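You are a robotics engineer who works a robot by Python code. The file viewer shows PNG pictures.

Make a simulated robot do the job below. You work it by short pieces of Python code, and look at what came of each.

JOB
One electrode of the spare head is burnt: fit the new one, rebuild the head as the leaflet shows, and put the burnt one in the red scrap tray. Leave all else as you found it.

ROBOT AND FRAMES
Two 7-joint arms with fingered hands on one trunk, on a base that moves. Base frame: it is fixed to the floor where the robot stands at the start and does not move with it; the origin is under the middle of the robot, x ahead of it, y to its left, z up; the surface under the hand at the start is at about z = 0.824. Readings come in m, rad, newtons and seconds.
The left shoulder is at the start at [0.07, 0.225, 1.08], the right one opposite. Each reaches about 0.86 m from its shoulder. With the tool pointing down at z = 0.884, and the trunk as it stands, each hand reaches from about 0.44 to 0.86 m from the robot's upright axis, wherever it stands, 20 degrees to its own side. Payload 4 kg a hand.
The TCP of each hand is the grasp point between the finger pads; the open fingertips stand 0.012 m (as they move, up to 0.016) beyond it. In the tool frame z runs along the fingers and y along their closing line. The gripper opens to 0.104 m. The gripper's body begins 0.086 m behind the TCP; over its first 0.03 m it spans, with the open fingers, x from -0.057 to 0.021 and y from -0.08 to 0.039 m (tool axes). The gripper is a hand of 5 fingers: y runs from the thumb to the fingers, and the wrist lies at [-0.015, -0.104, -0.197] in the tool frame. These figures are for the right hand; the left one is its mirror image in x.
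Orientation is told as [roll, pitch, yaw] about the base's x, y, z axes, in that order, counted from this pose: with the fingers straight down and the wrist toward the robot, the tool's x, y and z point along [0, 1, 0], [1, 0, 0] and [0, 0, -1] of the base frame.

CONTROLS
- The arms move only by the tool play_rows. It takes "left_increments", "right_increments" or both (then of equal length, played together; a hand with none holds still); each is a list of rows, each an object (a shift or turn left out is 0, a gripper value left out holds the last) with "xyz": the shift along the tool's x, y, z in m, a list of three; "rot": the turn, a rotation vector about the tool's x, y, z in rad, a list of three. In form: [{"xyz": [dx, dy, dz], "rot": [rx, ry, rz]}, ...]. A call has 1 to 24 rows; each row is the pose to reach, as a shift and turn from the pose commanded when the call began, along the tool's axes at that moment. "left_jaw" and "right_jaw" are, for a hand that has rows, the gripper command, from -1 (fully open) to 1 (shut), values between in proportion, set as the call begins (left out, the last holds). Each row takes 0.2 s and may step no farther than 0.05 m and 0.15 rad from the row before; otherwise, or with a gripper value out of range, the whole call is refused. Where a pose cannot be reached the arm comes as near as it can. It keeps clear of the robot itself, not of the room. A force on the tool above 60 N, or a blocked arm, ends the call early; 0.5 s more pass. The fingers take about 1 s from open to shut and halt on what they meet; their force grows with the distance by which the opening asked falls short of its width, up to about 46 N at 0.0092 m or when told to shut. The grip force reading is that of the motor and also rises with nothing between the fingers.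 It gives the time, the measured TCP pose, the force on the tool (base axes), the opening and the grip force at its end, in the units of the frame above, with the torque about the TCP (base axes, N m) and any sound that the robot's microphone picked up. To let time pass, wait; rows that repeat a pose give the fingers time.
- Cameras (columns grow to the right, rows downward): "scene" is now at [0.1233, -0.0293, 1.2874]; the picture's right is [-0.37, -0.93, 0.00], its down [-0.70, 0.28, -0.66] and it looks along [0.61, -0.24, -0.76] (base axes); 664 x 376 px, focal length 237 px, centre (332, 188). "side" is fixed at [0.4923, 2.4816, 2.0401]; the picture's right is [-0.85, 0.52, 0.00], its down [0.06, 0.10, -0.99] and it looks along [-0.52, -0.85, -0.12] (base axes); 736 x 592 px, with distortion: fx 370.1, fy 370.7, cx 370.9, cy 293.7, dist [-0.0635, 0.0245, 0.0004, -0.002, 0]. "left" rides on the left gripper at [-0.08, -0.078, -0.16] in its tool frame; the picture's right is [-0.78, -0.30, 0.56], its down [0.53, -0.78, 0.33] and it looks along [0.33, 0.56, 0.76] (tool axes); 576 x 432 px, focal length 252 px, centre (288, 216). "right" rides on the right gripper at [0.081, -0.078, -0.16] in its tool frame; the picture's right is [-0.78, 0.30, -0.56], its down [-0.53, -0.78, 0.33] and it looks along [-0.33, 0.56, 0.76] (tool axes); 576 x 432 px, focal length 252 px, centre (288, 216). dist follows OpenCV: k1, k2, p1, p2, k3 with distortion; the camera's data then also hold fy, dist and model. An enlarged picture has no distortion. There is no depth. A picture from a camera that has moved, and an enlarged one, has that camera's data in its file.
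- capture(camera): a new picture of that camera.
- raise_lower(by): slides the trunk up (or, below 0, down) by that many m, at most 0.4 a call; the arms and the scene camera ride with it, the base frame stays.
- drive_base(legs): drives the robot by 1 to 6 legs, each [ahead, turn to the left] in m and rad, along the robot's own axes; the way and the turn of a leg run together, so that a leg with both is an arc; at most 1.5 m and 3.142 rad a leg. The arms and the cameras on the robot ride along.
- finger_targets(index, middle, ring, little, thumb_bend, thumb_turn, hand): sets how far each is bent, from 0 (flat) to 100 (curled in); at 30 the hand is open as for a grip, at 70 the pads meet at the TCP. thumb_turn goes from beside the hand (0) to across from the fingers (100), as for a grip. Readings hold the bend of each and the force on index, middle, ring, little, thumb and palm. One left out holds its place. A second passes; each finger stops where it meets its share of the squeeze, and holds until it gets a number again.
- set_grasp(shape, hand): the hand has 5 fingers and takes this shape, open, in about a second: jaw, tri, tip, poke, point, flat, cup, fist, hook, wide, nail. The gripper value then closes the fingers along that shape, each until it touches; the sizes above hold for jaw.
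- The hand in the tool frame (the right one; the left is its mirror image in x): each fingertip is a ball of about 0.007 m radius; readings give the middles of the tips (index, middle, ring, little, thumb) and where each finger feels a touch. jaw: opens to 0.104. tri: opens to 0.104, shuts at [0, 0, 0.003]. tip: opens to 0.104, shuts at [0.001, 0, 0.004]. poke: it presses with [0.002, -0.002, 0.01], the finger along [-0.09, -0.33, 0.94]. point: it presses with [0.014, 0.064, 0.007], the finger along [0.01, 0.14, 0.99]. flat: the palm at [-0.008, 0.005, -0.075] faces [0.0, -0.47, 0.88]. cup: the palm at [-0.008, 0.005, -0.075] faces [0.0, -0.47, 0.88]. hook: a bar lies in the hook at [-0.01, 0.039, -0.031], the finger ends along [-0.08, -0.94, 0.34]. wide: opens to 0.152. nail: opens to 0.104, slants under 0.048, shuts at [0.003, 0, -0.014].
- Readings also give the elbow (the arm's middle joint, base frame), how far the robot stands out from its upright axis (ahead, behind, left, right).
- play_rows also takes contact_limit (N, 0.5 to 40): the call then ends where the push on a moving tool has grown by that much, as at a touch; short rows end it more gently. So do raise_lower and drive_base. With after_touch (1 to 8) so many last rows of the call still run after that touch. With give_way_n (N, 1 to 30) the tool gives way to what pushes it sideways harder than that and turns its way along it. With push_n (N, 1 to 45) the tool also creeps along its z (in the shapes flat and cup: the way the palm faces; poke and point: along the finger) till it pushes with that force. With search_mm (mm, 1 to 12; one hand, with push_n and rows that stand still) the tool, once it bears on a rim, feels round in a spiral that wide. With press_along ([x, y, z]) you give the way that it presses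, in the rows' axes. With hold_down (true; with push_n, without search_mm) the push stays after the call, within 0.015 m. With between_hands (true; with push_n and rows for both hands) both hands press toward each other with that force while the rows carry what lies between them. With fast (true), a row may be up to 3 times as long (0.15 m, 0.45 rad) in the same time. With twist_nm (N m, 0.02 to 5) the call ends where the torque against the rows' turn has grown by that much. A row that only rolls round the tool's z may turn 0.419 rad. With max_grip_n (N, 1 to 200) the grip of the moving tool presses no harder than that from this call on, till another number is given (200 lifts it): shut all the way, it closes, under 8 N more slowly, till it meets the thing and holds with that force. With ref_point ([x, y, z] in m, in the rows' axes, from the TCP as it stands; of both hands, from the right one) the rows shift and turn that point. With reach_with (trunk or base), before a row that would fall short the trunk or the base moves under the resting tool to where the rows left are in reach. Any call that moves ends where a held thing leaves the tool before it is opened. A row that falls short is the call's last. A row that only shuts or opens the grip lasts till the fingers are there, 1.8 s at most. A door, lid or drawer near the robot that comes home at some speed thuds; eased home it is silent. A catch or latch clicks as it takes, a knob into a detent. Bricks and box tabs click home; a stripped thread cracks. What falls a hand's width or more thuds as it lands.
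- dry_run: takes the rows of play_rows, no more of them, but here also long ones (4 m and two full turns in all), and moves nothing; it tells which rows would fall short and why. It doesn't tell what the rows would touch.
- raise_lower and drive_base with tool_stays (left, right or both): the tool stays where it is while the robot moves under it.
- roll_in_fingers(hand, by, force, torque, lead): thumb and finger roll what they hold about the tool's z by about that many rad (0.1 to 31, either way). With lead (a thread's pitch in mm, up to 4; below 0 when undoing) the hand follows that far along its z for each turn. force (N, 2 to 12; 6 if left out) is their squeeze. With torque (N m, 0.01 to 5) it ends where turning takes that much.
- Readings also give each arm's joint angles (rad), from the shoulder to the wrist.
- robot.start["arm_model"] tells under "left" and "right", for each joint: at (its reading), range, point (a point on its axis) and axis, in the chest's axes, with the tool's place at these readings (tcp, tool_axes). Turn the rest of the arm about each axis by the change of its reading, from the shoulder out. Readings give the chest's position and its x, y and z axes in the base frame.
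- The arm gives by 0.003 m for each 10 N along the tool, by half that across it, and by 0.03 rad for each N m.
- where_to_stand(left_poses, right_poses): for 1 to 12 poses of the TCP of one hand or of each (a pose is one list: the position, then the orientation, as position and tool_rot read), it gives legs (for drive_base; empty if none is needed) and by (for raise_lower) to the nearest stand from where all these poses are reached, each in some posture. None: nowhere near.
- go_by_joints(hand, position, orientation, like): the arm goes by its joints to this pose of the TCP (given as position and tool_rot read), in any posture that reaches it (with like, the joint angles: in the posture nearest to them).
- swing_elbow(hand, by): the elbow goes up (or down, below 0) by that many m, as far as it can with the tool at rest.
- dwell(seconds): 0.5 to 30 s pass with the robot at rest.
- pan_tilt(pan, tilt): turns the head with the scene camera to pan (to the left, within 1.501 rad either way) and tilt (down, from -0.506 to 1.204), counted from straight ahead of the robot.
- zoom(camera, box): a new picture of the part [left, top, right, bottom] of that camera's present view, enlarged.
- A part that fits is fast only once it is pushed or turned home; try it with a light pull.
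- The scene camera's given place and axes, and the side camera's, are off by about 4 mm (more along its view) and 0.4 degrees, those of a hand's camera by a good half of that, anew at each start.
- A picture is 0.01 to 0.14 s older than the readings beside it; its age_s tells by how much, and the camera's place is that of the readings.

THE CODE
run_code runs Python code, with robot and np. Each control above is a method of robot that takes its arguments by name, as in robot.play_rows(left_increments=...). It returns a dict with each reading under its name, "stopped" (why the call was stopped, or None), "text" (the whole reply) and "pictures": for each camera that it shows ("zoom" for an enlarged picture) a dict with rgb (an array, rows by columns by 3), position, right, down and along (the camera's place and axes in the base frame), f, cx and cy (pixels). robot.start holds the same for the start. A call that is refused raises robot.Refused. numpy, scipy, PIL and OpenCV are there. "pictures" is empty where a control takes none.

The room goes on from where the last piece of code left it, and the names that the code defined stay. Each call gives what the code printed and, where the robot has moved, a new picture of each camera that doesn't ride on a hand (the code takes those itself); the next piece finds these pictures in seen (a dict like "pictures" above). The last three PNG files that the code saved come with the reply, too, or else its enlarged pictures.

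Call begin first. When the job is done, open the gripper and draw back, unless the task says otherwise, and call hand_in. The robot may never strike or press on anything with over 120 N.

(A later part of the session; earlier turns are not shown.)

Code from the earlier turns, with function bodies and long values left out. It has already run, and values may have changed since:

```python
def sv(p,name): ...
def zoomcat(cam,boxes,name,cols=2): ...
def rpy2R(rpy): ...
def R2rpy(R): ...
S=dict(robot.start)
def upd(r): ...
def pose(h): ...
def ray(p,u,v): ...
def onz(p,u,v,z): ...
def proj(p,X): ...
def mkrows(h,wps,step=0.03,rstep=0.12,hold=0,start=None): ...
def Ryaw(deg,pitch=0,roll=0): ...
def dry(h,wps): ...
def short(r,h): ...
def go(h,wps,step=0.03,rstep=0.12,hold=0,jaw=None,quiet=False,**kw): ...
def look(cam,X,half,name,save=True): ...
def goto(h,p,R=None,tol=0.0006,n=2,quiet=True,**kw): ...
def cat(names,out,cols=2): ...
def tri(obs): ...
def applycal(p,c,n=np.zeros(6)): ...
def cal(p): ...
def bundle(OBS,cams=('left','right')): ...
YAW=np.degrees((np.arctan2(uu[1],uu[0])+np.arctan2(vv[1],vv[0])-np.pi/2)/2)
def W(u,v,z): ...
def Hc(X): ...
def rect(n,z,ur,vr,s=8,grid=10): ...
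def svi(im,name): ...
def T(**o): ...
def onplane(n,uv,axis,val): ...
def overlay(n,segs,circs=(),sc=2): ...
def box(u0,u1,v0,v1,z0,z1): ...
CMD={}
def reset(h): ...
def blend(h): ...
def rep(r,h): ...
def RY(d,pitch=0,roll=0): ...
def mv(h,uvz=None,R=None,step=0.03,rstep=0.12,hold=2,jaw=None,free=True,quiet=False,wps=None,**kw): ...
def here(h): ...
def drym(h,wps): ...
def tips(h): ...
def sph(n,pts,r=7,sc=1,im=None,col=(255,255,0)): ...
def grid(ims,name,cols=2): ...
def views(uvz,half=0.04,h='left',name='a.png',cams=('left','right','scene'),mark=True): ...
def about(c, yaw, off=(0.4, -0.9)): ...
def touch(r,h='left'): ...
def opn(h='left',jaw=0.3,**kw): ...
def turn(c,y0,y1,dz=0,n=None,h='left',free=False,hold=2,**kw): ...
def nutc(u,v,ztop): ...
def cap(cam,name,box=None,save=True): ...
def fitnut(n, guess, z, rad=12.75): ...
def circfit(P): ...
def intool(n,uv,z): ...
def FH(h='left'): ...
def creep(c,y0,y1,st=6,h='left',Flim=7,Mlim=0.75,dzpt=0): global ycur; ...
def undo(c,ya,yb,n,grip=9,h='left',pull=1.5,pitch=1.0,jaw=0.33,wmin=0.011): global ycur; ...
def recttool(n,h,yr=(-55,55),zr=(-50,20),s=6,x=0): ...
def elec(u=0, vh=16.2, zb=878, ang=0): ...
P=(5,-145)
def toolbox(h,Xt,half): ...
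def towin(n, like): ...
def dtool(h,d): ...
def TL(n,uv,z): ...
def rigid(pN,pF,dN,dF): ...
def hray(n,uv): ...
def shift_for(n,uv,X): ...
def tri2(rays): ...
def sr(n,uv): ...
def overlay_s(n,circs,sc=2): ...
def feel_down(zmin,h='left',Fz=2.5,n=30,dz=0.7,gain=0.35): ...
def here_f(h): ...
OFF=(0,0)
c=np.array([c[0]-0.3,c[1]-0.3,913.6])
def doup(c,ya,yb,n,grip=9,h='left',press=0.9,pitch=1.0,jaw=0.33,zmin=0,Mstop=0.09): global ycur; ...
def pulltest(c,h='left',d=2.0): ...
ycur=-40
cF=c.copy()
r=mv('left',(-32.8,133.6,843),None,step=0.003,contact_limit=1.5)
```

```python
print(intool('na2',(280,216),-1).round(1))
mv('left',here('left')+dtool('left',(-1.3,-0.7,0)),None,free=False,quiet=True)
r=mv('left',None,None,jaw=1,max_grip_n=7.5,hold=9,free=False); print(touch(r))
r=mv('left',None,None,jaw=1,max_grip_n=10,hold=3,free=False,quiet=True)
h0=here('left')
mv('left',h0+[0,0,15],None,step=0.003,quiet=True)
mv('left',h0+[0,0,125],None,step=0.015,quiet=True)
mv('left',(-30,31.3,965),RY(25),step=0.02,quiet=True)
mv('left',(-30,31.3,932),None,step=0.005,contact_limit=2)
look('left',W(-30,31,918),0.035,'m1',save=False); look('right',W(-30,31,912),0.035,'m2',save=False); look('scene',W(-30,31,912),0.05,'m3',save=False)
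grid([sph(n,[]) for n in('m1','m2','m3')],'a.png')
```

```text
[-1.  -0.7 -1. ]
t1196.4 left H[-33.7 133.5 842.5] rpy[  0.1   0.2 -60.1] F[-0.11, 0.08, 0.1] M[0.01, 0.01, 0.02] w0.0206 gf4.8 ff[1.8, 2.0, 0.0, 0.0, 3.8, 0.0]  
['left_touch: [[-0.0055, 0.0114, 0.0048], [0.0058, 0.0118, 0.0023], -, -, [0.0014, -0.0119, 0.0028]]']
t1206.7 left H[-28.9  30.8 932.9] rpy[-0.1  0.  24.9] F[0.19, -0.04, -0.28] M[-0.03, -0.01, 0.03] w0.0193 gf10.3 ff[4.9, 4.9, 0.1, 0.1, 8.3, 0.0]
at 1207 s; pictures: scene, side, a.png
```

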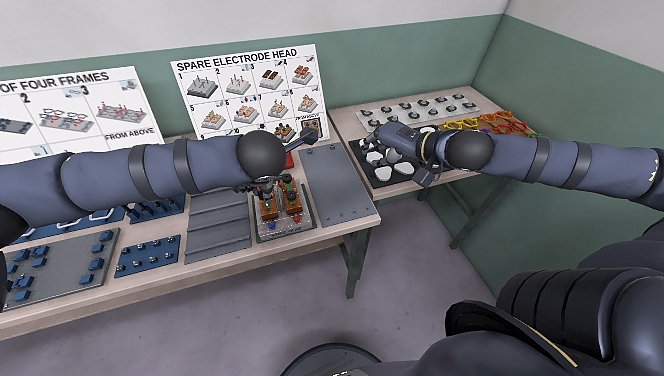

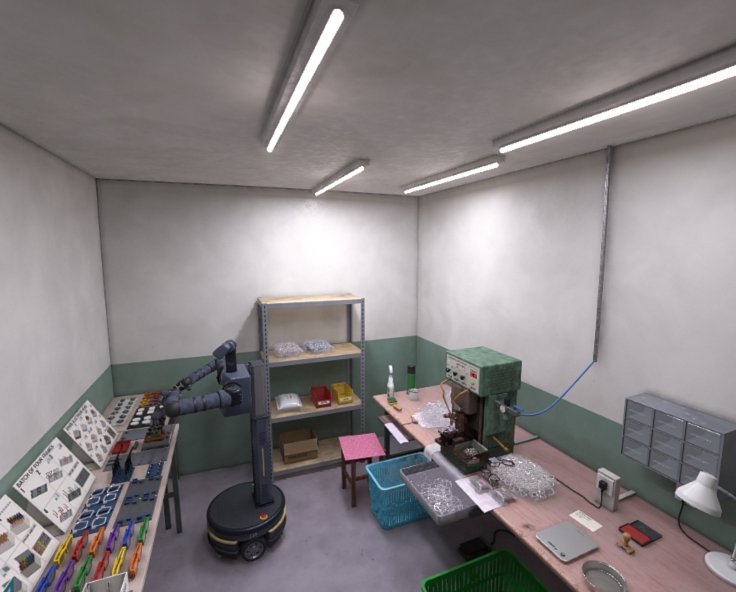

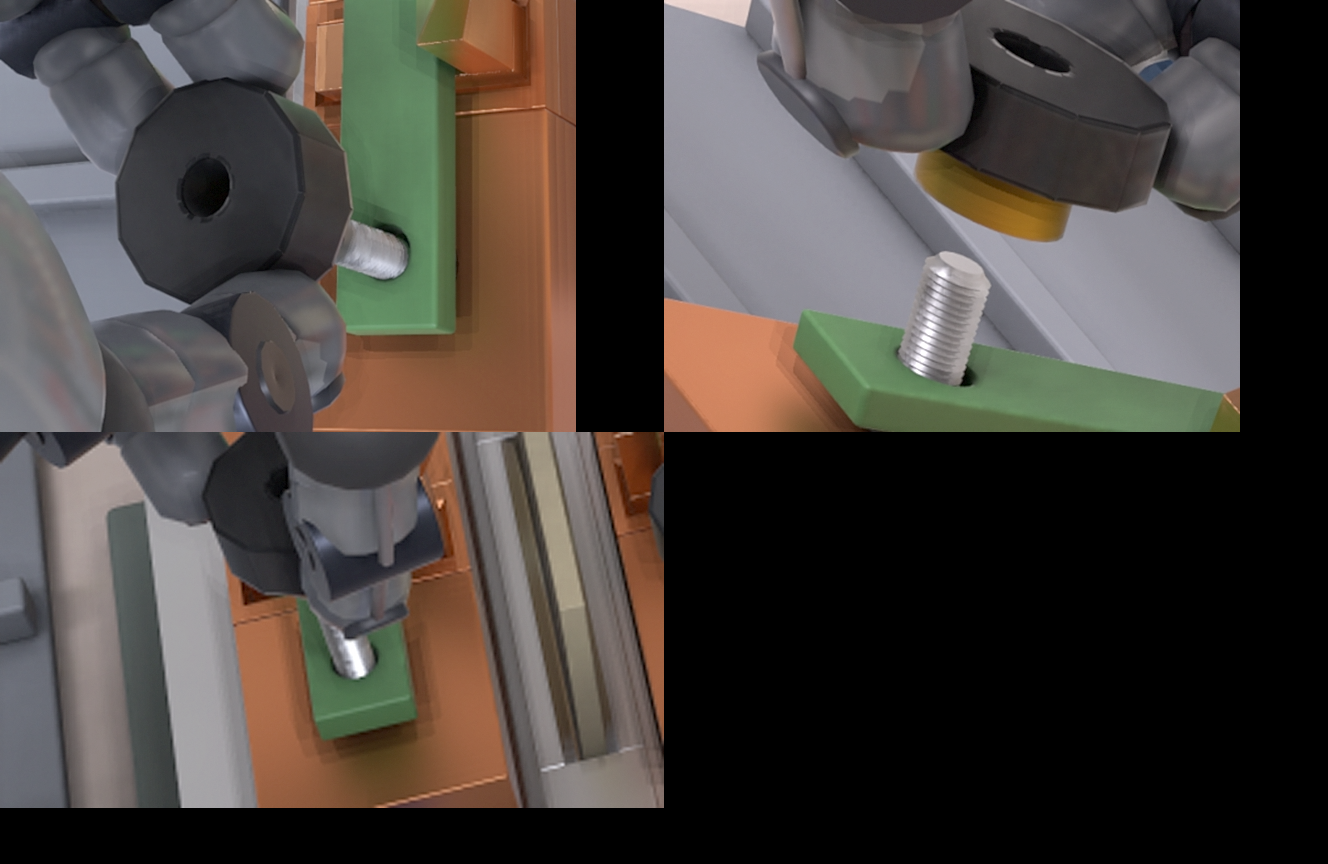

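```python
sh=dict(left=shift_for('m1',(391,257),(-30.1,31.1,891)),right=shift_for('m2',(294,261),(-30.1,31.1,906)),scene=shift_for('m3',(355,230),(-30.1,31.1,891))); print(sh)
N,e=tri2([sr('m1',(205,188)),sr('m2',(369,52)),sr('m3',(287,51))]); print('nut top',N,e,here('left'))
circs=nutc(*N)+[(-30.1,31.1,906,2),(-30.1,31.1,891,3)]
grid([overlay_s(n,circs,1) for n in('m1','m2','m3')],'a.png')
```

```text
{'left': array([0.13275439, 0.22417435, 0.1415117 ]), 'right': array([-0.58202067,  0.9826628 ,  1.1896592 ]), 'scene': array([-4.95567768,  0.67388964, -3.97180429])}
nut top [-28.94  32.13 934.2 ] [0.29, 0.44, 0.36] [-29.8  31.2 932.1]
at 1207 s; pictures: a.png
```

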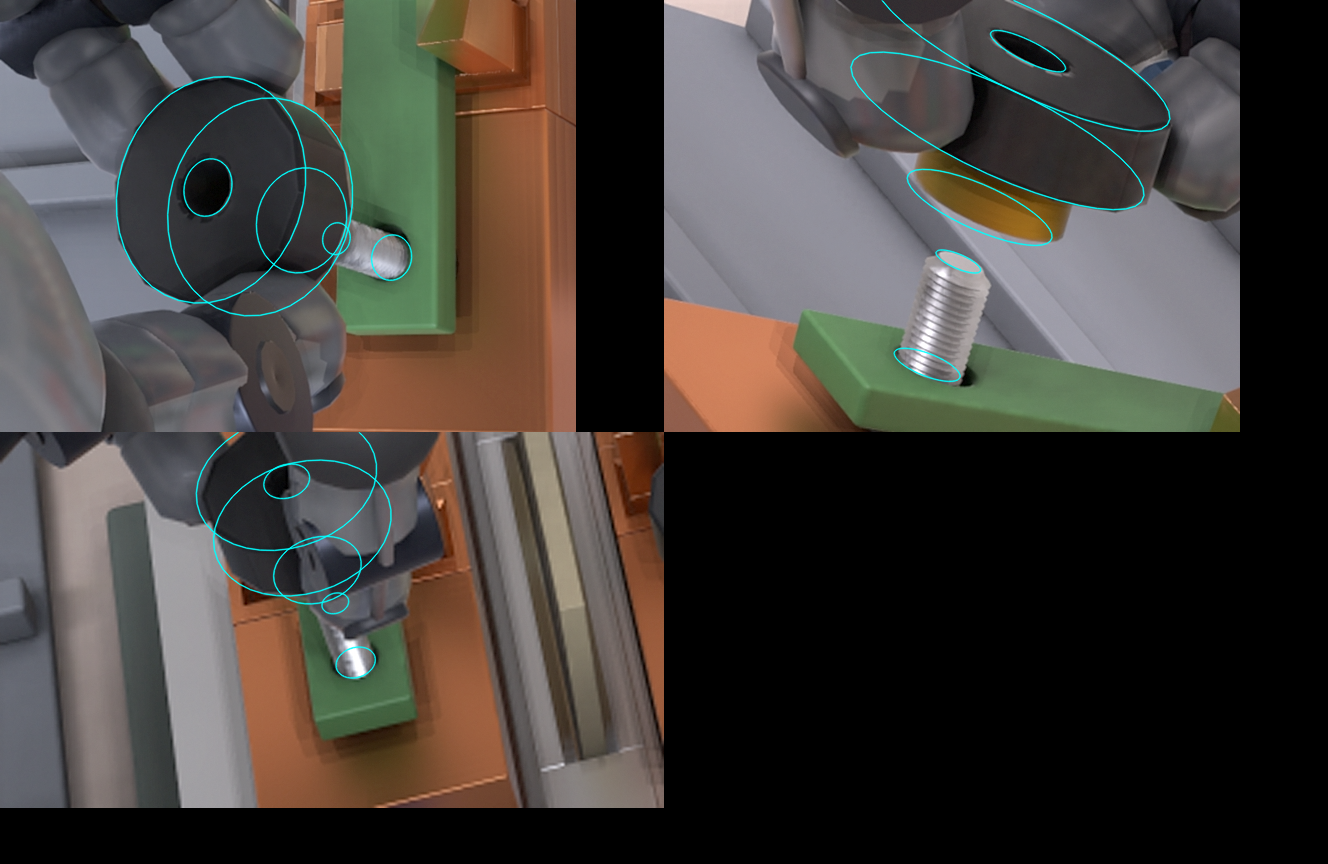

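```python
mv('left',here_f('left')+[-1.5,-0.9,-5],None,step=0.002,free=False,hold=5)
print(feel_down(909,n=34))
look('right',W(-30,31,905),0.035,'m4',save=False); look('left',W(-30,31,910),0.035,'m1',save=False)
grid([sph(n,[]) for n in('m4','m1')],'a.png')
```

```text
t1208.4 left H[-30.7  29.4 926.6] rpy[-0.1  0.  24.9] F[-0.32, -0.01, -0.13] M[-0.05, 0.02, -0.01] w0.0193 gf10.0 ff[5.0, 4.8, 0.1, 0.1, 8.3, 0.0]  
[-31.3  30.3 926.4] [-0.1  0.  -0.2]
[-31.3  30.3 925.7] [ 0.  -0.1 -0.3]
[-31.3  30.3 925. ] [ 0.  -0.  -0.5]
[-31.3  30.3 924.3] [ 0.2 -0.1 -0.3]
[-31.3  30.3 923.6] [ 0.1 -0.1  0. ]
[-31.3  30.3 922.9] [0.4 0.  1.8]
[-31.3  30.3 922.7] [0.1 0.2 2.1]
[-31.3  30.3 922.4] [0.  0.3 2.8]
seated
at 1219 s; pictures: scene, side, a.png
```

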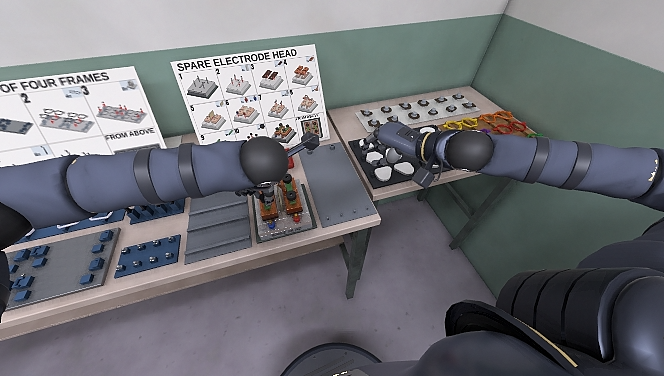

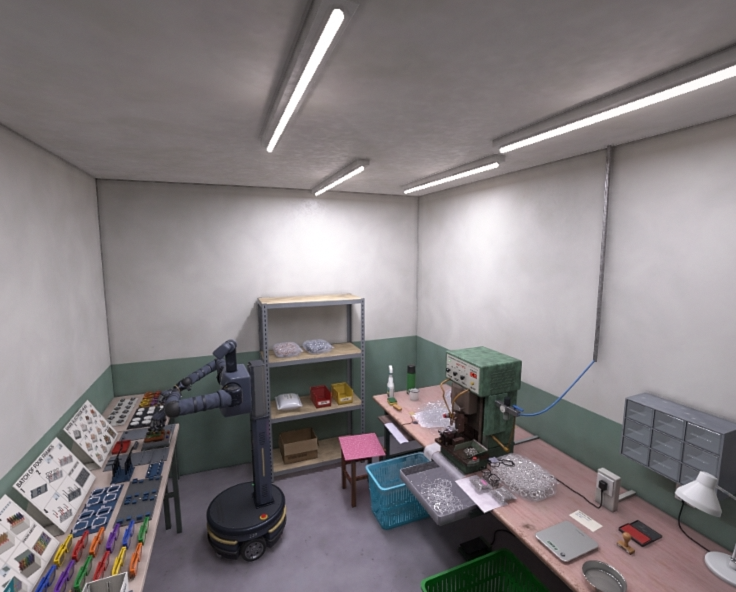

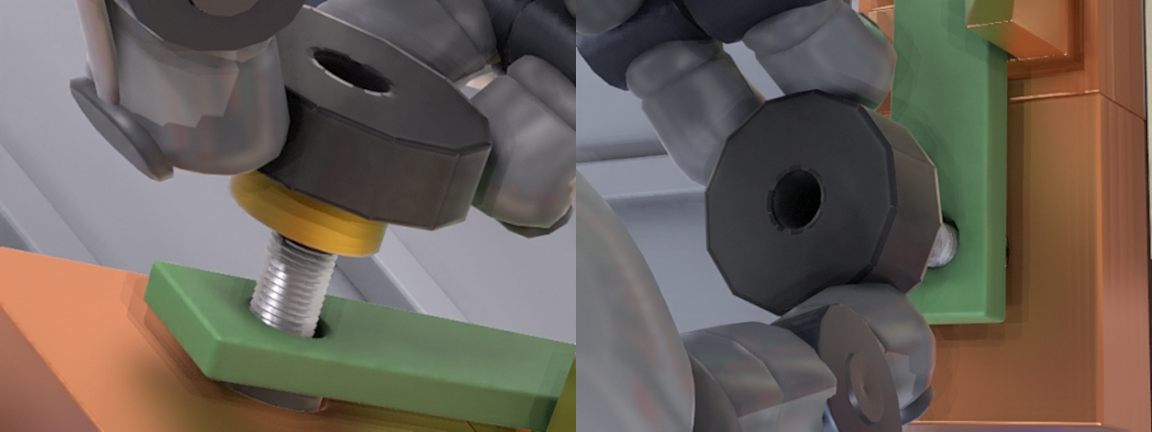

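```python
p0=here_f('left'); done=False
for rad in(0.5,0.9):
    for a in(45,135,225,315):
        d=rad*np.array([np.cos(np.radians(a)),np.sin(np.radians(a)),0])
        mv('left',p0+d,None,hold=5,free=False,quiet=True); F=FH(); print(rad,a,F.round(1))
        if F[2]<0.9: done=True;break
    if done: break
if done: print(feel_down(909,n=34))
look('right',W(-30,31,905),0.035,'m4',save=False); look('left',W(-30,31,910),0.035,'m1',save=False)
grid([sph(n,[]) for n in('m4','m1')],'a.png')
```

```text
0.5 45 [0.1 0.1 4.3]
0.5 135 [-0.2  0.2  4.1]
0.5 225 [-0.   0.1  4.4]
0.5 315 [-0.1  0.2  4.7]
0.9 45 [-0.8  0.   4.1]
0.9 135 [ 1.   0.7 -0.3]
[-31.6  31.2 921.7] [ 1.1  0.5 -0.3]
[-31.2  31.4 921. ] [1.  0.2 0.1]
[-30.9  31.5 920.3] [0.6 0.2 0. ]
[-30.7  31.5 919.6] [ 0.4 -0.  -0.1]
[-30.7  31.5 918.9] [ 0.2 -0.1 -0. ]
[-30.7  31.5 918.2] [ 0.2  0.2 -0.3]
[-30.7  31.5 917.5] [ 0.2 -0.1 -0.4]
[-30.7  31.5 916.8] [ 0.5 -0.8  0. ]
[-30.5  31.3 916.1] [-0.  -0.3 -0. ]
[-30.5  31.3 915.4] [ 0.4 -0.1 -0.1]
[-30.5  31.3 914.7] [ 0.2 -0.1 -0.1]
[-30.5  31.3 914. ] [ 0.1  0.1 -0.4]
[-30.5  31.3 913.3] [ 0.4  0.  -0. ]
[-30.5  31.3 912.6] [ 0.2 -0.  -0.2]
[-30.5  31.3 911.9] [0.8 0.3 2.5]
[-30.2  31.4 911.9] [1.  0.5 2.7]
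[-29.8  31.6 911.9] [-0.3 -1.4  1.2]
[-29.9  31.2 911.7] [ 0.  -1.1  1.2]
[-29.9  30.8 911.4] [-0.1 -0.1  2.5]
[-29.9  30.8 911.2] [ 0.1 -0.4  2.6]
seated
at 1253 s; pictures: scene, side, a.png
```

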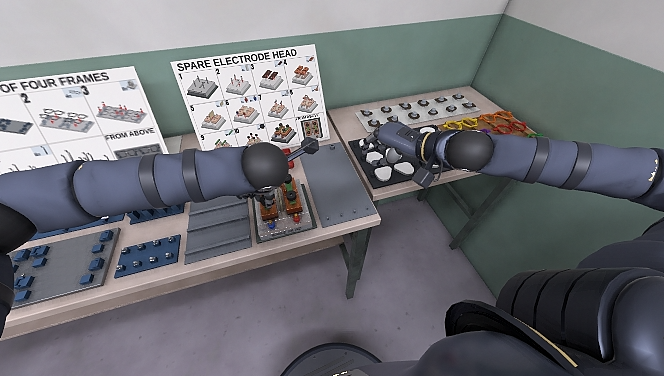

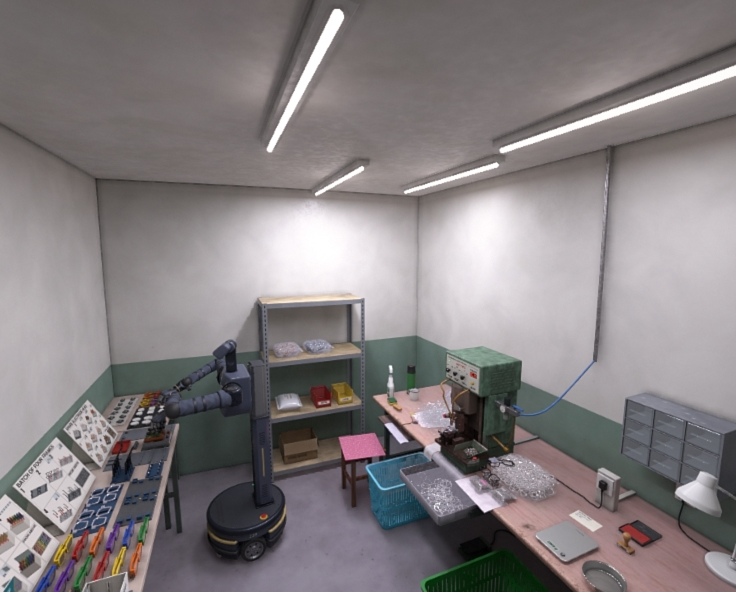

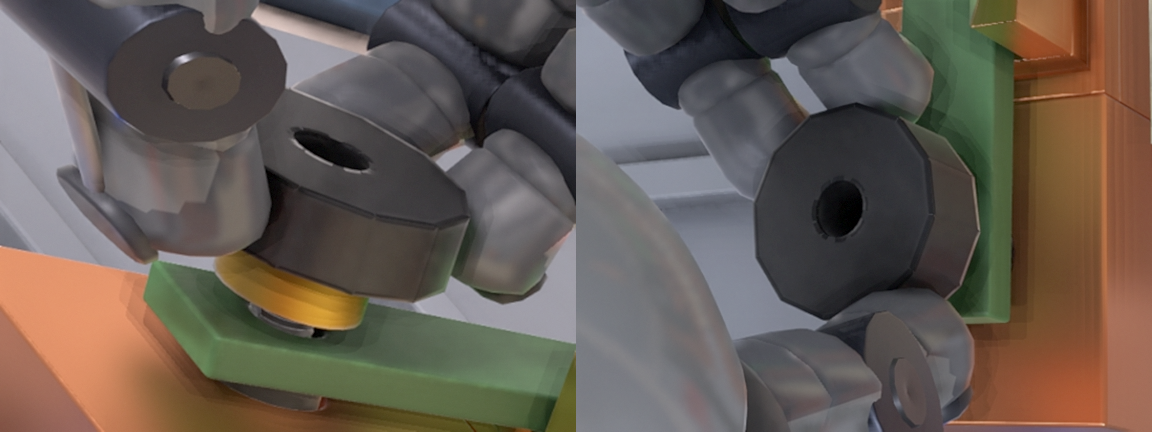

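```python
OFF=(0,0); c=np.array([-29.9,31.0,912.6]); ycur=25
look('right',W(-30,31,905),0.035,'m4',save=False)
print(doup(c,67,19,8,jaw=0.35)); pulltest(c)
opn(jaw=0.35)
look('right',W(-30,31,905),0.035,'m5',save=False)
grid([sph(n,[]) for n in('m4','m5')],'a.png')
```

```text
0 z912.47 w 0.0194 Mz 0.0 F [ 1.2 -0.5  0.1] [-29.9  31. ] 
1 z912.33 w 0.0184 Mz 0.05 F [2.7 1.5 0.3] [-29.8  30.9] 
2 z912.20 w 0.0152 Mz -0.01 F [ 2.3 -1.4  2.4] [-29.5  31.1] 
3 z912.07 w 0.0157 Mz 0.06 F [ 0.6 -2.1  0.4] [-29.3  31. ] 
4 z911.93 w 0.0194 Mz 0.04 F [-0.3  1.   0.2] [-29.2  30.8] 
5 z911.80 w 0.017 Mz 0.06 F [ 2.5 -2.2  0.8] [-29.3  30.9] 
6 z911.67 w 0.0193 Mz 0.01 F [-0.5 -2.4  0.5] [-29.   30.6] 
7 z911.53 w 0.0195 Mz 0.0 F [-1.4 -2.1  0.7] [-29.1  30.4] 
more
pull [-1.1 -2.6 -2.8]
at 1316 s; pictures: scene, side, a.png
```

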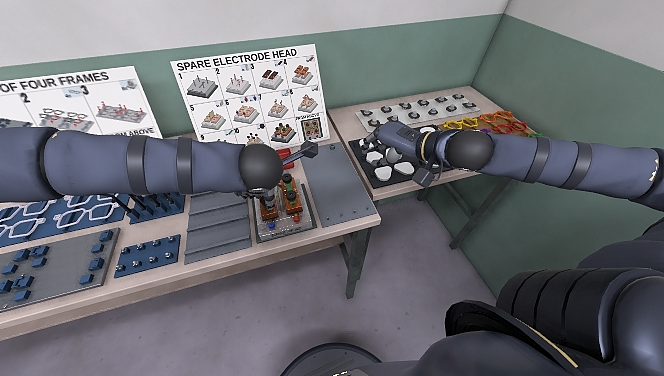

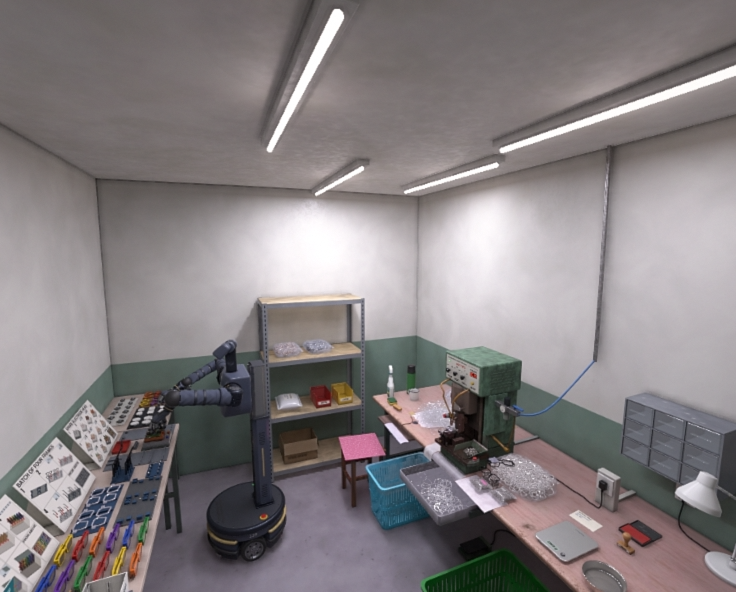

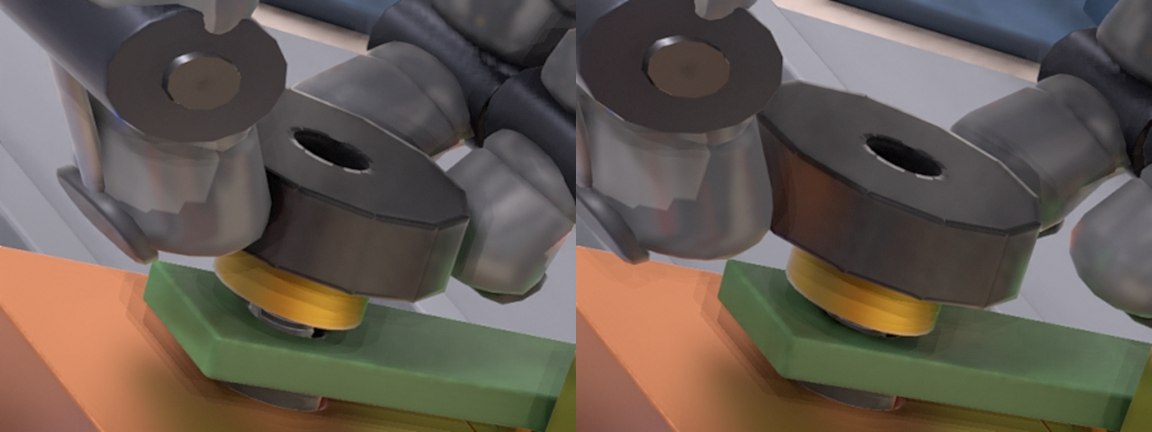

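```python
c[:2]=[-29.4,30.4]
res=doup(c,67,19,26,jaw=0.35,press=0.3,zmin=909.8,Mstop=0.085); print(res,ycur)
look('right',W(-30,31,900),0.035,'m5',save=False);look('left',W(-30,31,905),0.035,'m4',save=False)
grid([sph(n,[]) for n in('m4','m5')],'a.png')
```

```text
0 z911.40 w 0.0181 Mz 0.02 F [-0.4  0.2 -0.2] [-29.4  30.4] 
1 z911.27 w 0.0169 Mz 0.04 F [-0.5 -1.   0. ] [-29.4  30.4] 
2 z911.13 w 0.0162 Mz 0.05 F [-0.3  0.1  0.1] [-29.5  30.3] 
3 z911.00 w 0.0181 Mz 0.0 F [-0.6  0.4  0.5] [-29.5  30.3] 
4 z910.87 w 0.019 Mz 0.01 F [-0.8 -1.7  0.2] [-29.6  30.4] 
5 z910.73 w 0.0172 Mz 0.04 F [-0.2  0.   2. ] [-29.7  30.2] 
6 z910.60 w 0.0172 Mz 0.01 F [-0.7  1.7 -0. ] [-29.7  30.2] 
7 z910.47 w 0.0162 Mz 0.02 F [ 0.1 -2.   0.3] [-29.8  30.4] 
8 z910.33 w 0.0185 Mz 0.04 F [-1.3 -1.6  2.6] [-29.7  30.2] 
9 z910.20 w 0.0181 Mz 0.02 F [-0.7  1.2 -0. ] [-29.9  30. ] 
10 z910.07 w 0.0166 Mz 0.03 F [-1.5 -1.4  0.3] [-30.   30.1] 
11 z909.93 w 0.0191 Mz 0.02 F [-0.8 -0.3  0.3] [-30.1  30. ] 
12 z909.80 w 0.0176 Mz 0.01 F [ 2.2 -0.7  1.1] [-30.2  30. ] 
13 z909.80 w 0.016 Mz 0.03 F [0.4 1.2 0.4] [-30.   29.9] 
14 z909.80 w 0.0173 Mz 0.05 F [-0.4  0.2  0.4] [-29.9  30. ] 
15 z909.80 w 0.0185 Mz -0.01 F [-0.6  0.5  0.5] [-30.  30.] 
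16 z909.80 w 0.0177 Mz -0.02 F [1.  2.3 0.1] [-30.   30.1] 
17 z909.80 w 0.0208 Mz 0.03 F [-0.1  0.  -0.2] [-29.9  30.3] 
18 z909.80 w 0.0188 Mz 0.03 F [ 2.6 -0.1  0. ] [-29.9  30.3] 
19 z909.80 w 0.0165 Mz 0.03 F [0.2 0.9 0.6] [-29.7  30.3] 
20 z909.80 w 0.0169 Mz 0.04 F [ 0.  -0.1  0.4] [-29.7  30.4] 
21 z909.80 w 0.017 Mz 0.08 F [-0.9 -0.7  0.3] [-29.7  30.4] 
22 z909.80 w 0.0162 Mz 0.13 F [-2.4  2.2 -0.1] [-29.8  30.3] 
tight 19
at 1487 s; pictures: scene, side, a.png
```

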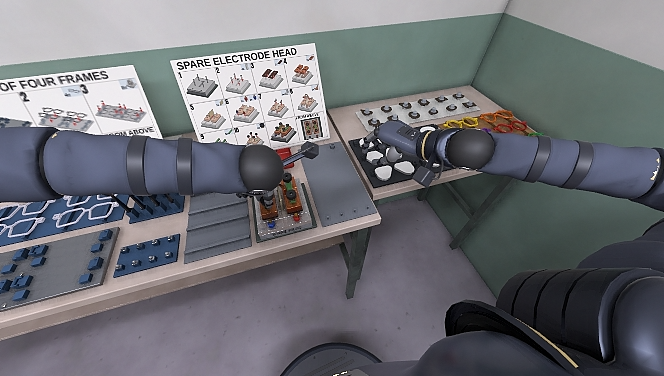

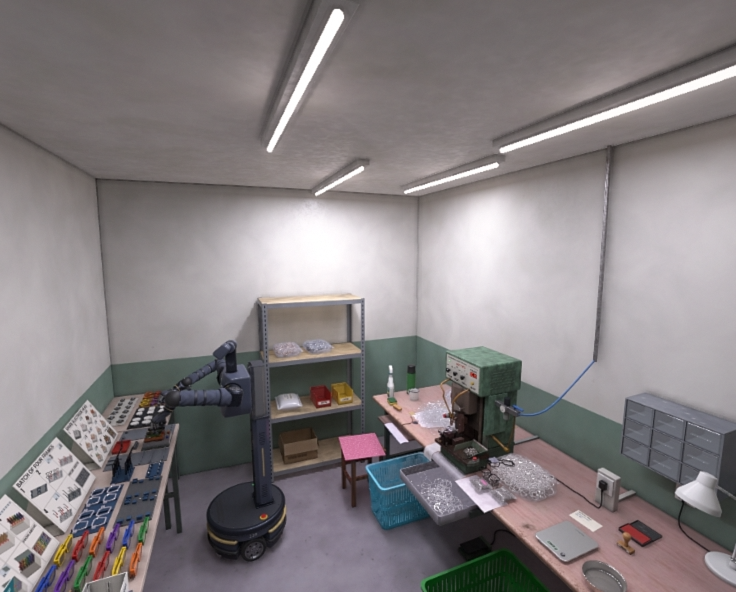

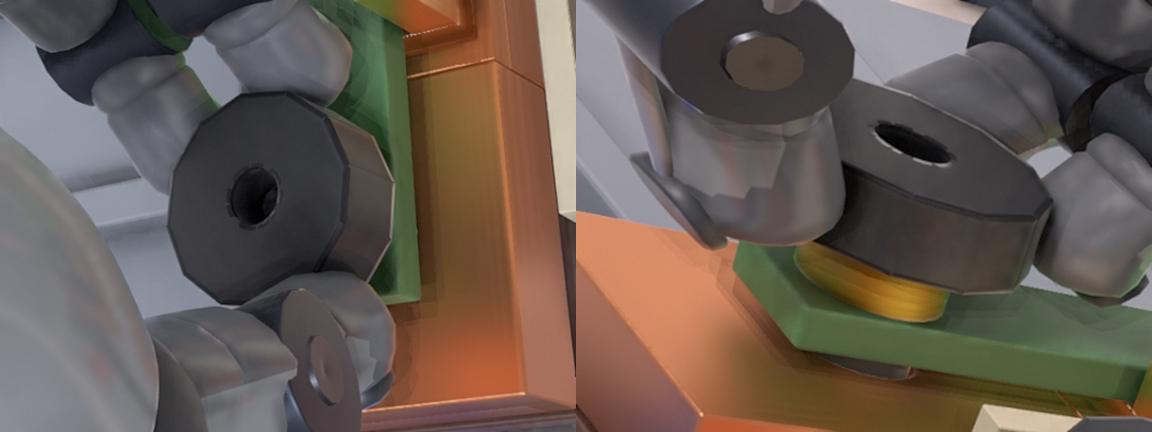

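```python
cN=c.copy()
opn(jaw=0.35); mv('left',(cN[0],cN[1],950),None,step=0.008,quiet=True)
mv('left',(cF[0],cF[1],950),RY(-30),quiet=True); mv('left',(cF[0],cF[1],935),None,step=0.008,quiet=True)
r=mv('left',(cF[0],cF[1],911.2),None,step=0.003,contact_limit=1.8); ycur=-30
c=cF.copy(); c[2]=911.2; print(c)
if not r['stopped']:
    res=doup(c,-11,-65,10,press=0.3,zmin=911.0,Mstop=0.095); print(res,ycur)
look('right',W(30,31,900),0.035,'m5',save=False);look('left',W(30,31,905),0.035,'m4',save=False)
grid([sph(n,[]) for n in('m4','m5')],'a.png')
```

```text
t1495.7 left H[ 30.2  29.2 911. ] rpy[ -0.3  -0.3 -30. ] F[0.02, -0.25, -0.21] M[0.0, -0.03, -0.01] w0.0317 gf0.0 ff[0.0, 0.0, 0.0, 0.0, 0.0, 0.0]  
[ 30.35912564  30.68171807 911.2       ]
0 z911.05 w 0.0165 Mz 0.06 F [-1.3  1.9  0.1] [30.4 30.7] 
1 z911.00 w 0.0172 Mz 0.02 F [-0.7  0.7  0.2] [30.2 30.9] 
2 z911.00 w 0.0178 Mz 0.05 F [0.  0.1 0. ] [30.2 30.9] 
3 z911.00 w 0.0173 Mz 0.12 F [ 0.4 -0.2 -0.1] [30.2 31. ] 
tight -65
at 1526 s; pictures: scene, side, a.png
```

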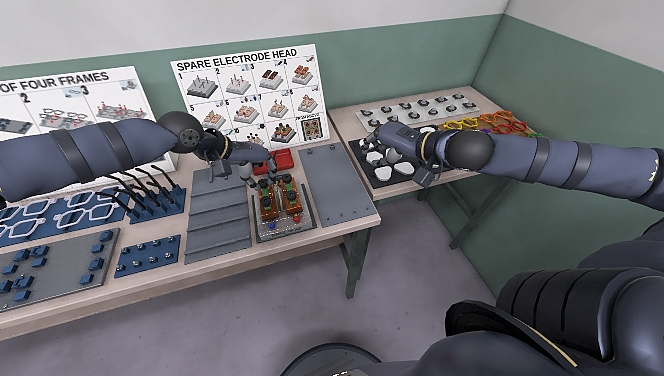

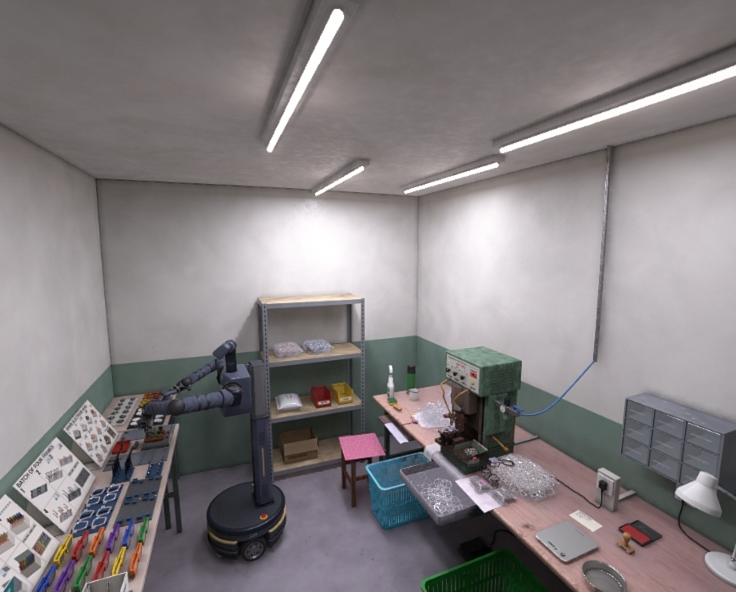

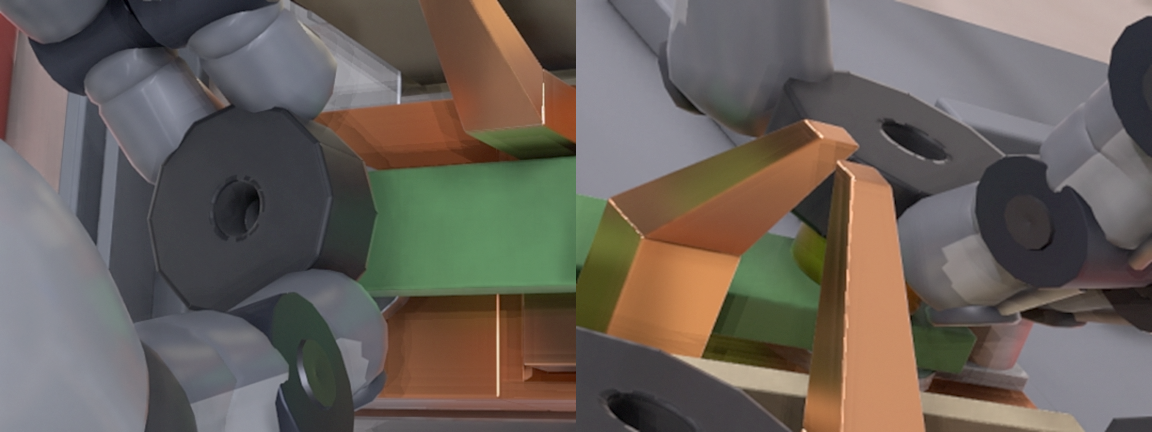

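```python
def firm(c,ya,yb,grip=27,Mlim=0.34,st=5,jaw=0.33):
    global ycur
    opn(jaw=jaw); turn(c,ycur,ya,free=True); ycur=ya
    look('left',W(c[0],c[1],908),0.022,'fa',save=False)
    r=mv('left',None,None,jaw=1,max_grip_n=12,hold=3,free=False,quiet=True)
    F=FH(); c[:2]+=np.clip(0.3*F[:2],-0.6,0.6)
    r=mv('left',about(c,ya,OFF),RY(ya),jaw=1,max_grip_n=grip,hold=6,free=False); print(touch(r))
    ok=creep(c,ya,yb,st=st,Mlim=Mlim,Flim=7.5)
    opn(jaw=jaw); turn(c,ycur,ya,free=True); ycur=ya
    look('left',W(c[0],c[1],908),0.022,'fb',save=False)
    svi(np.hstack([rect(n,911.5,(c[0]-18,c[0]+18),(c[1]-18,c[1]+18),s=12,grid=1000) for n in('fa','fb')]),'a.png')
    return ok
c[2]=910.7
print(firm(c,-11,-65))
```

```text
t1532.9 left H[ 30.1  33.2 910. ] rpy[  0.1   0.  -10.9] F[-0.25, 2.66, 0.08] M[0.01, 0.04, 0.09] w0.0145 gf27.4 ff[13.4, 17.7, 0.0, 0.0, 25.9, 0.0]  
['left_touch: [[-0.0082, 0.0112, 0.0035], [0.0041, 0.0115, 0.0039], -, -, [-0.0002, -0.0111, 0.0032]]']
y-16 F [-0.2  3.8  0.3] Mz 0.09 w 0.0144 gf 27.0 [13.4, 17.6, 0.0, 0.1, 26.3, 0.0] [-10.2   6.5  -0.5] 
y-21 F [-0.6  2.9  0.8] Mz 0.06 w 0.0141 gf 27.5 [13.3, 14.6, 0.0, 0.0, 25.9, 0.1] [-10.2   8.3  -0.5] 
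y-26 F [0.1 3.4 0.3] Mz 0.11 w 0.014 gf 26.8 [14.4, 15.5, 0.1, 0.0, 25.9, 0.0] [-10.2   8.3  -3.1] 
y-31 F [2.1 3.  0.1] Mz 0.15 w 0.0141 gf 27.1 [13.9, 17.2, 0.0, 0.1, 25.8, 0.1] [-8.6  8.3 -3.1] 
y-36 F [ 1.4  0.8 -0.2] Mz 0.12 w 0.0146 gf 26.7 [14.1, 16.4, 0.0, 0.0, 26.8, 0.0] [-7.   7.7 -0.2] 
y-40 F [ 2.2 -0.7  0.6] Mz 0.16 w 0.0145 gf 27.4 [12.8, 16.1, 0.0, 0.0, 26.5, 0.1] [-8.   7.7 -0.2] 
y-45 F [-0.5 -0.   0.1] Mz 0.15 w 0.0146 gf 27.0 [12.3, 15.8, 0.1, 0.0, 27.8, 0.0] [-8.   7.7 -0.2] 
y-50 F [-0.2 -0.5 -0.2] Mz 0.17 w 0.0146 gf 26.8 [12.1, 15.7, 0.0, 0.1, 28.3, 0.0] [-8.   6.6 -0.3] 
y-55 F [-0.5 -0.8  0. ] Mz 0.15 w 0.0157 gf 27.0 [11.4, 14.4, 0.0, 0.0, 27.4, 0.0] [-8.   7.6 -0.3] 
y-60 F [-1.7  0.1 -0.2] Mz 0.19 w 0.0157 gf 27.2 [11.4, 14.4, 0.0, 0.1, 27.4, 0.1] [-8.   7.6 -0.3] 
y-65 F [-1.8  0.3  0.2] Mz 0.21 w 0.015 gf 27.2 [9.6, 15.0, 0.0, 0.1, 26.7, 0.0] [-9.4  7.6 -0.3] 
True
at 1548 s; pictures: scene, side, a.png
```

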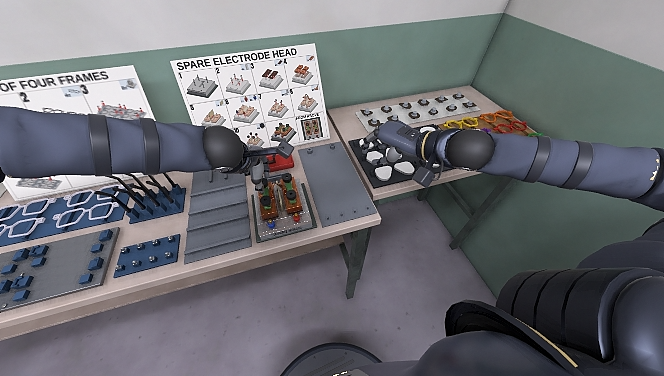

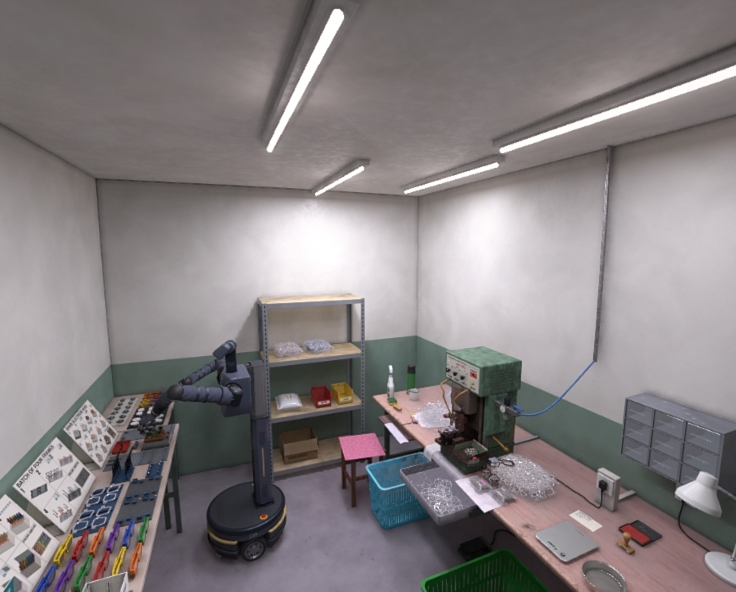

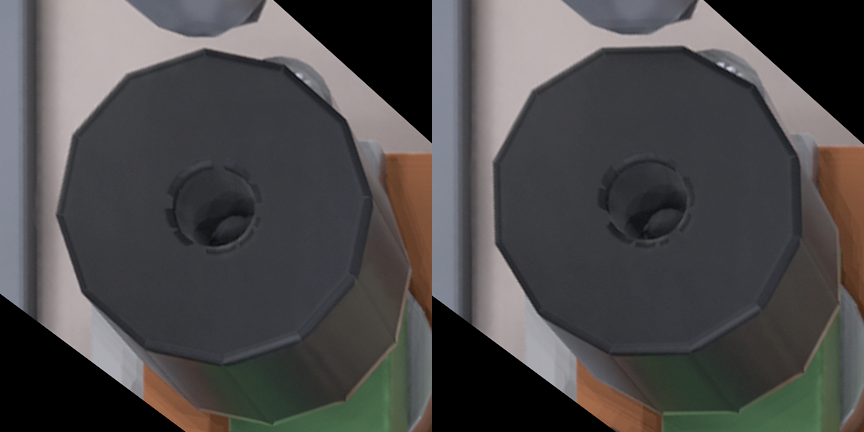

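```python
print(firm(c,-11,-65,grip=30,Mlim=0.32))
```

```text
t1552.6 left H[ 29.   30.3 910.5] rpy[ -0.1   0.1 -11.2] F[-1.28, -1.72, -0.22] M[-0.03, -0.01, -0.01] w0.0145 gf30.0 ff[15.8, 13.1, 0.0, 0.0, 27.2, 0.0]  
['left_touch: [[-0.006, 0.0118, 0.0039], [0.0076, 0.0121, 0.0036], -, -, [0.0012, -0.0111, 0.0014]]']
y-16 F [-0.7 -1.9  0.2] Mz 0.07 w 0.0144 gf 30.2 [16.9, 14.7, 0.0, 0.0, 28.2, 0.0] [-7.9 10.6 -1.3] 
y-21 F [-2.5  0.1  0.2] Mz 0.2 w 0.0138 gf 29.8 [13.3, 16.0, 0.0, 0.1, 29.4, 0.0] [-9.8 11.2 -1.3] 
y-26 F [-3.3  1.3 -0. ] Mz 0.19 w 0.0137 gf 30.2 [13.2, 16.3, 0.0, 0.0, 30.3, 0.0] [-9.8 11.2 -1.3] 
y-31 F [-2.3 -1.2 -0.2] Mz 0.05 w 0.0154 gf 30.2 [20.1, 19.6, 0.0, 0.0, 30.4, 0.0] [-3.5 12.   3.6] 
y-36 F [-2.3 -1.7  0.2] Mz 0.25 w 0.0143 gf 29.9 [14.2, 18.0, 0.0, 0.0, 28.3, 0.1] [-7.6 12.3  2.2] 
y-40 F [-4.5 -0.  -0.1] Mz 0.26 w 0.0143 gf 30.1 [14.1, 18.1, 0.0, 0.1, 30.0, 0.0] [-7.6 12.3  2.2] 
y-45 F [-4.7 -2.2  0. ] Mz 0.27 w 0.013 gf 29.7 [10.1, 15.0, 0.0, 0.0, 28.6, 0.0] [-10.6   6.4   3.7] 
y-50 F [-6.3 -2.2  0.1] Mz 0.04 w 0.0142 gf 30.0 [17.6, 14.4, 0.1, 0.0, 29.5, 0.0] [-6.4 10.1  3.7] 
y-55 F [-6.8 -1.9 -0.1] Mz 0.08 w 0.0145 gf 29.7 [16.7, 14.3, 0.0, 0.0, 29.5, 0.0] [-5.4 11.6  1.2] 
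y-60 F [-6.2 -2.7  0.2] Mz 0.09 w 0.0148 gf 29.5 [13.9, 12.9, 0.0, 0.0, 29.0, 0.1] [-5.1 10.4  1.2] 
y-65 F [-6.4 -1.9  0. ] Mz 0.3 w 0.0134 gf 30.0 [12.5, 20.8, 0.1, 0.0, 33.1, 0.0] [-7.5  7.9 -1.6] 
True
at 1569 s; pictures: scene, side, a.png
```

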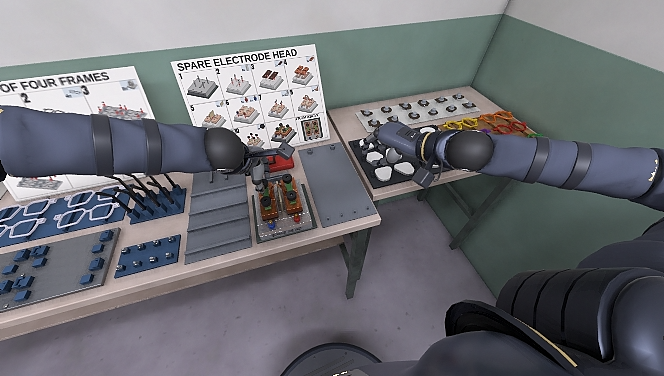

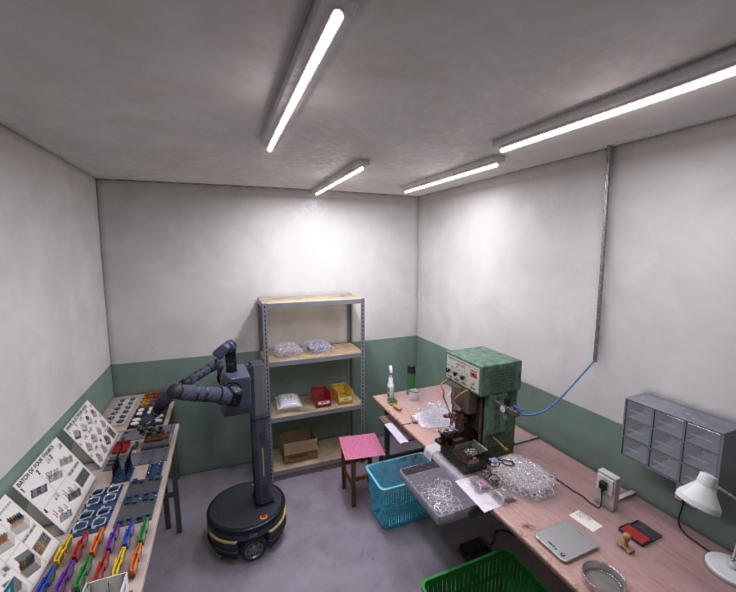

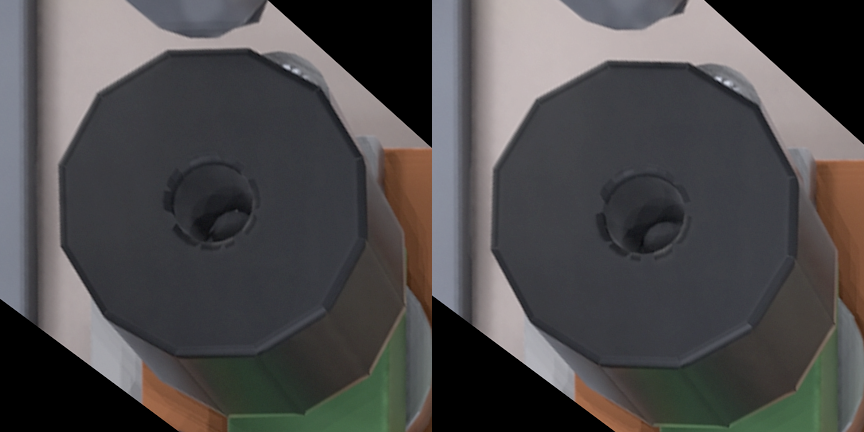

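```python
print('c',c,'ycur',ycur,'cN',cN, 'OFF',OFF)
print(here('left'))
```

```text
c [ 30.33064912  30.98417812 910.7       ] ycur -11 cN [-29.7588356   30.31146522 909.8       ] OFF (0, 0)
[ 30.2  31.1 910.7]
at 1569 s; pictures: none, as the robot has not moved
```

```python
cF=c.copy()
r=mv('left',(c[0],c[1],955),RY(-11),step=0.012,contact_limit=6)
print(drym('left',[((cN[0],cN[1],955),RY(45))]))
r=mv('left',(cN[0],cN[1],955),RY(45),step=0.02,jaw=0.35)
print(here('left'))
look('left',W(cN[0],cN[1],908),0.05,'l1',save=False)
look('right',W(0,10,915),0.08,'r1',save=False)
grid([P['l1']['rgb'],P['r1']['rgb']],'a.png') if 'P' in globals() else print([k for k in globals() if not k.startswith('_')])
```

```text
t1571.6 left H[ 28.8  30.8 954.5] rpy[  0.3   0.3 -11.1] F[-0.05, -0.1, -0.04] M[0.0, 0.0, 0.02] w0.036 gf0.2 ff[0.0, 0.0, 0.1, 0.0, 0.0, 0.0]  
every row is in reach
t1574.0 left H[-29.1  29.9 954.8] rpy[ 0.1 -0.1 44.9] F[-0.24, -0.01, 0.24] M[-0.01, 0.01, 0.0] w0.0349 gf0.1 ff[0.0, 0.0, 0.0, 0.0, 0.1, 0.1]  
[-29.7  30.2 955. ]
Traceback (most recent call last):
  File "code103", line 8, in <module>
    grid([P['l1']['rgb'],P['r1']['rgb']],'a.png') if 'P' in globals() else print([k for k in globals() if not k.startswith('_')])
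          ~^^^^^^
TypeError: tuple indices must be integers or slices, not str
at 1574 s; pictures: scene, side, 1598_zoom.png, 1600_zoom.png
```

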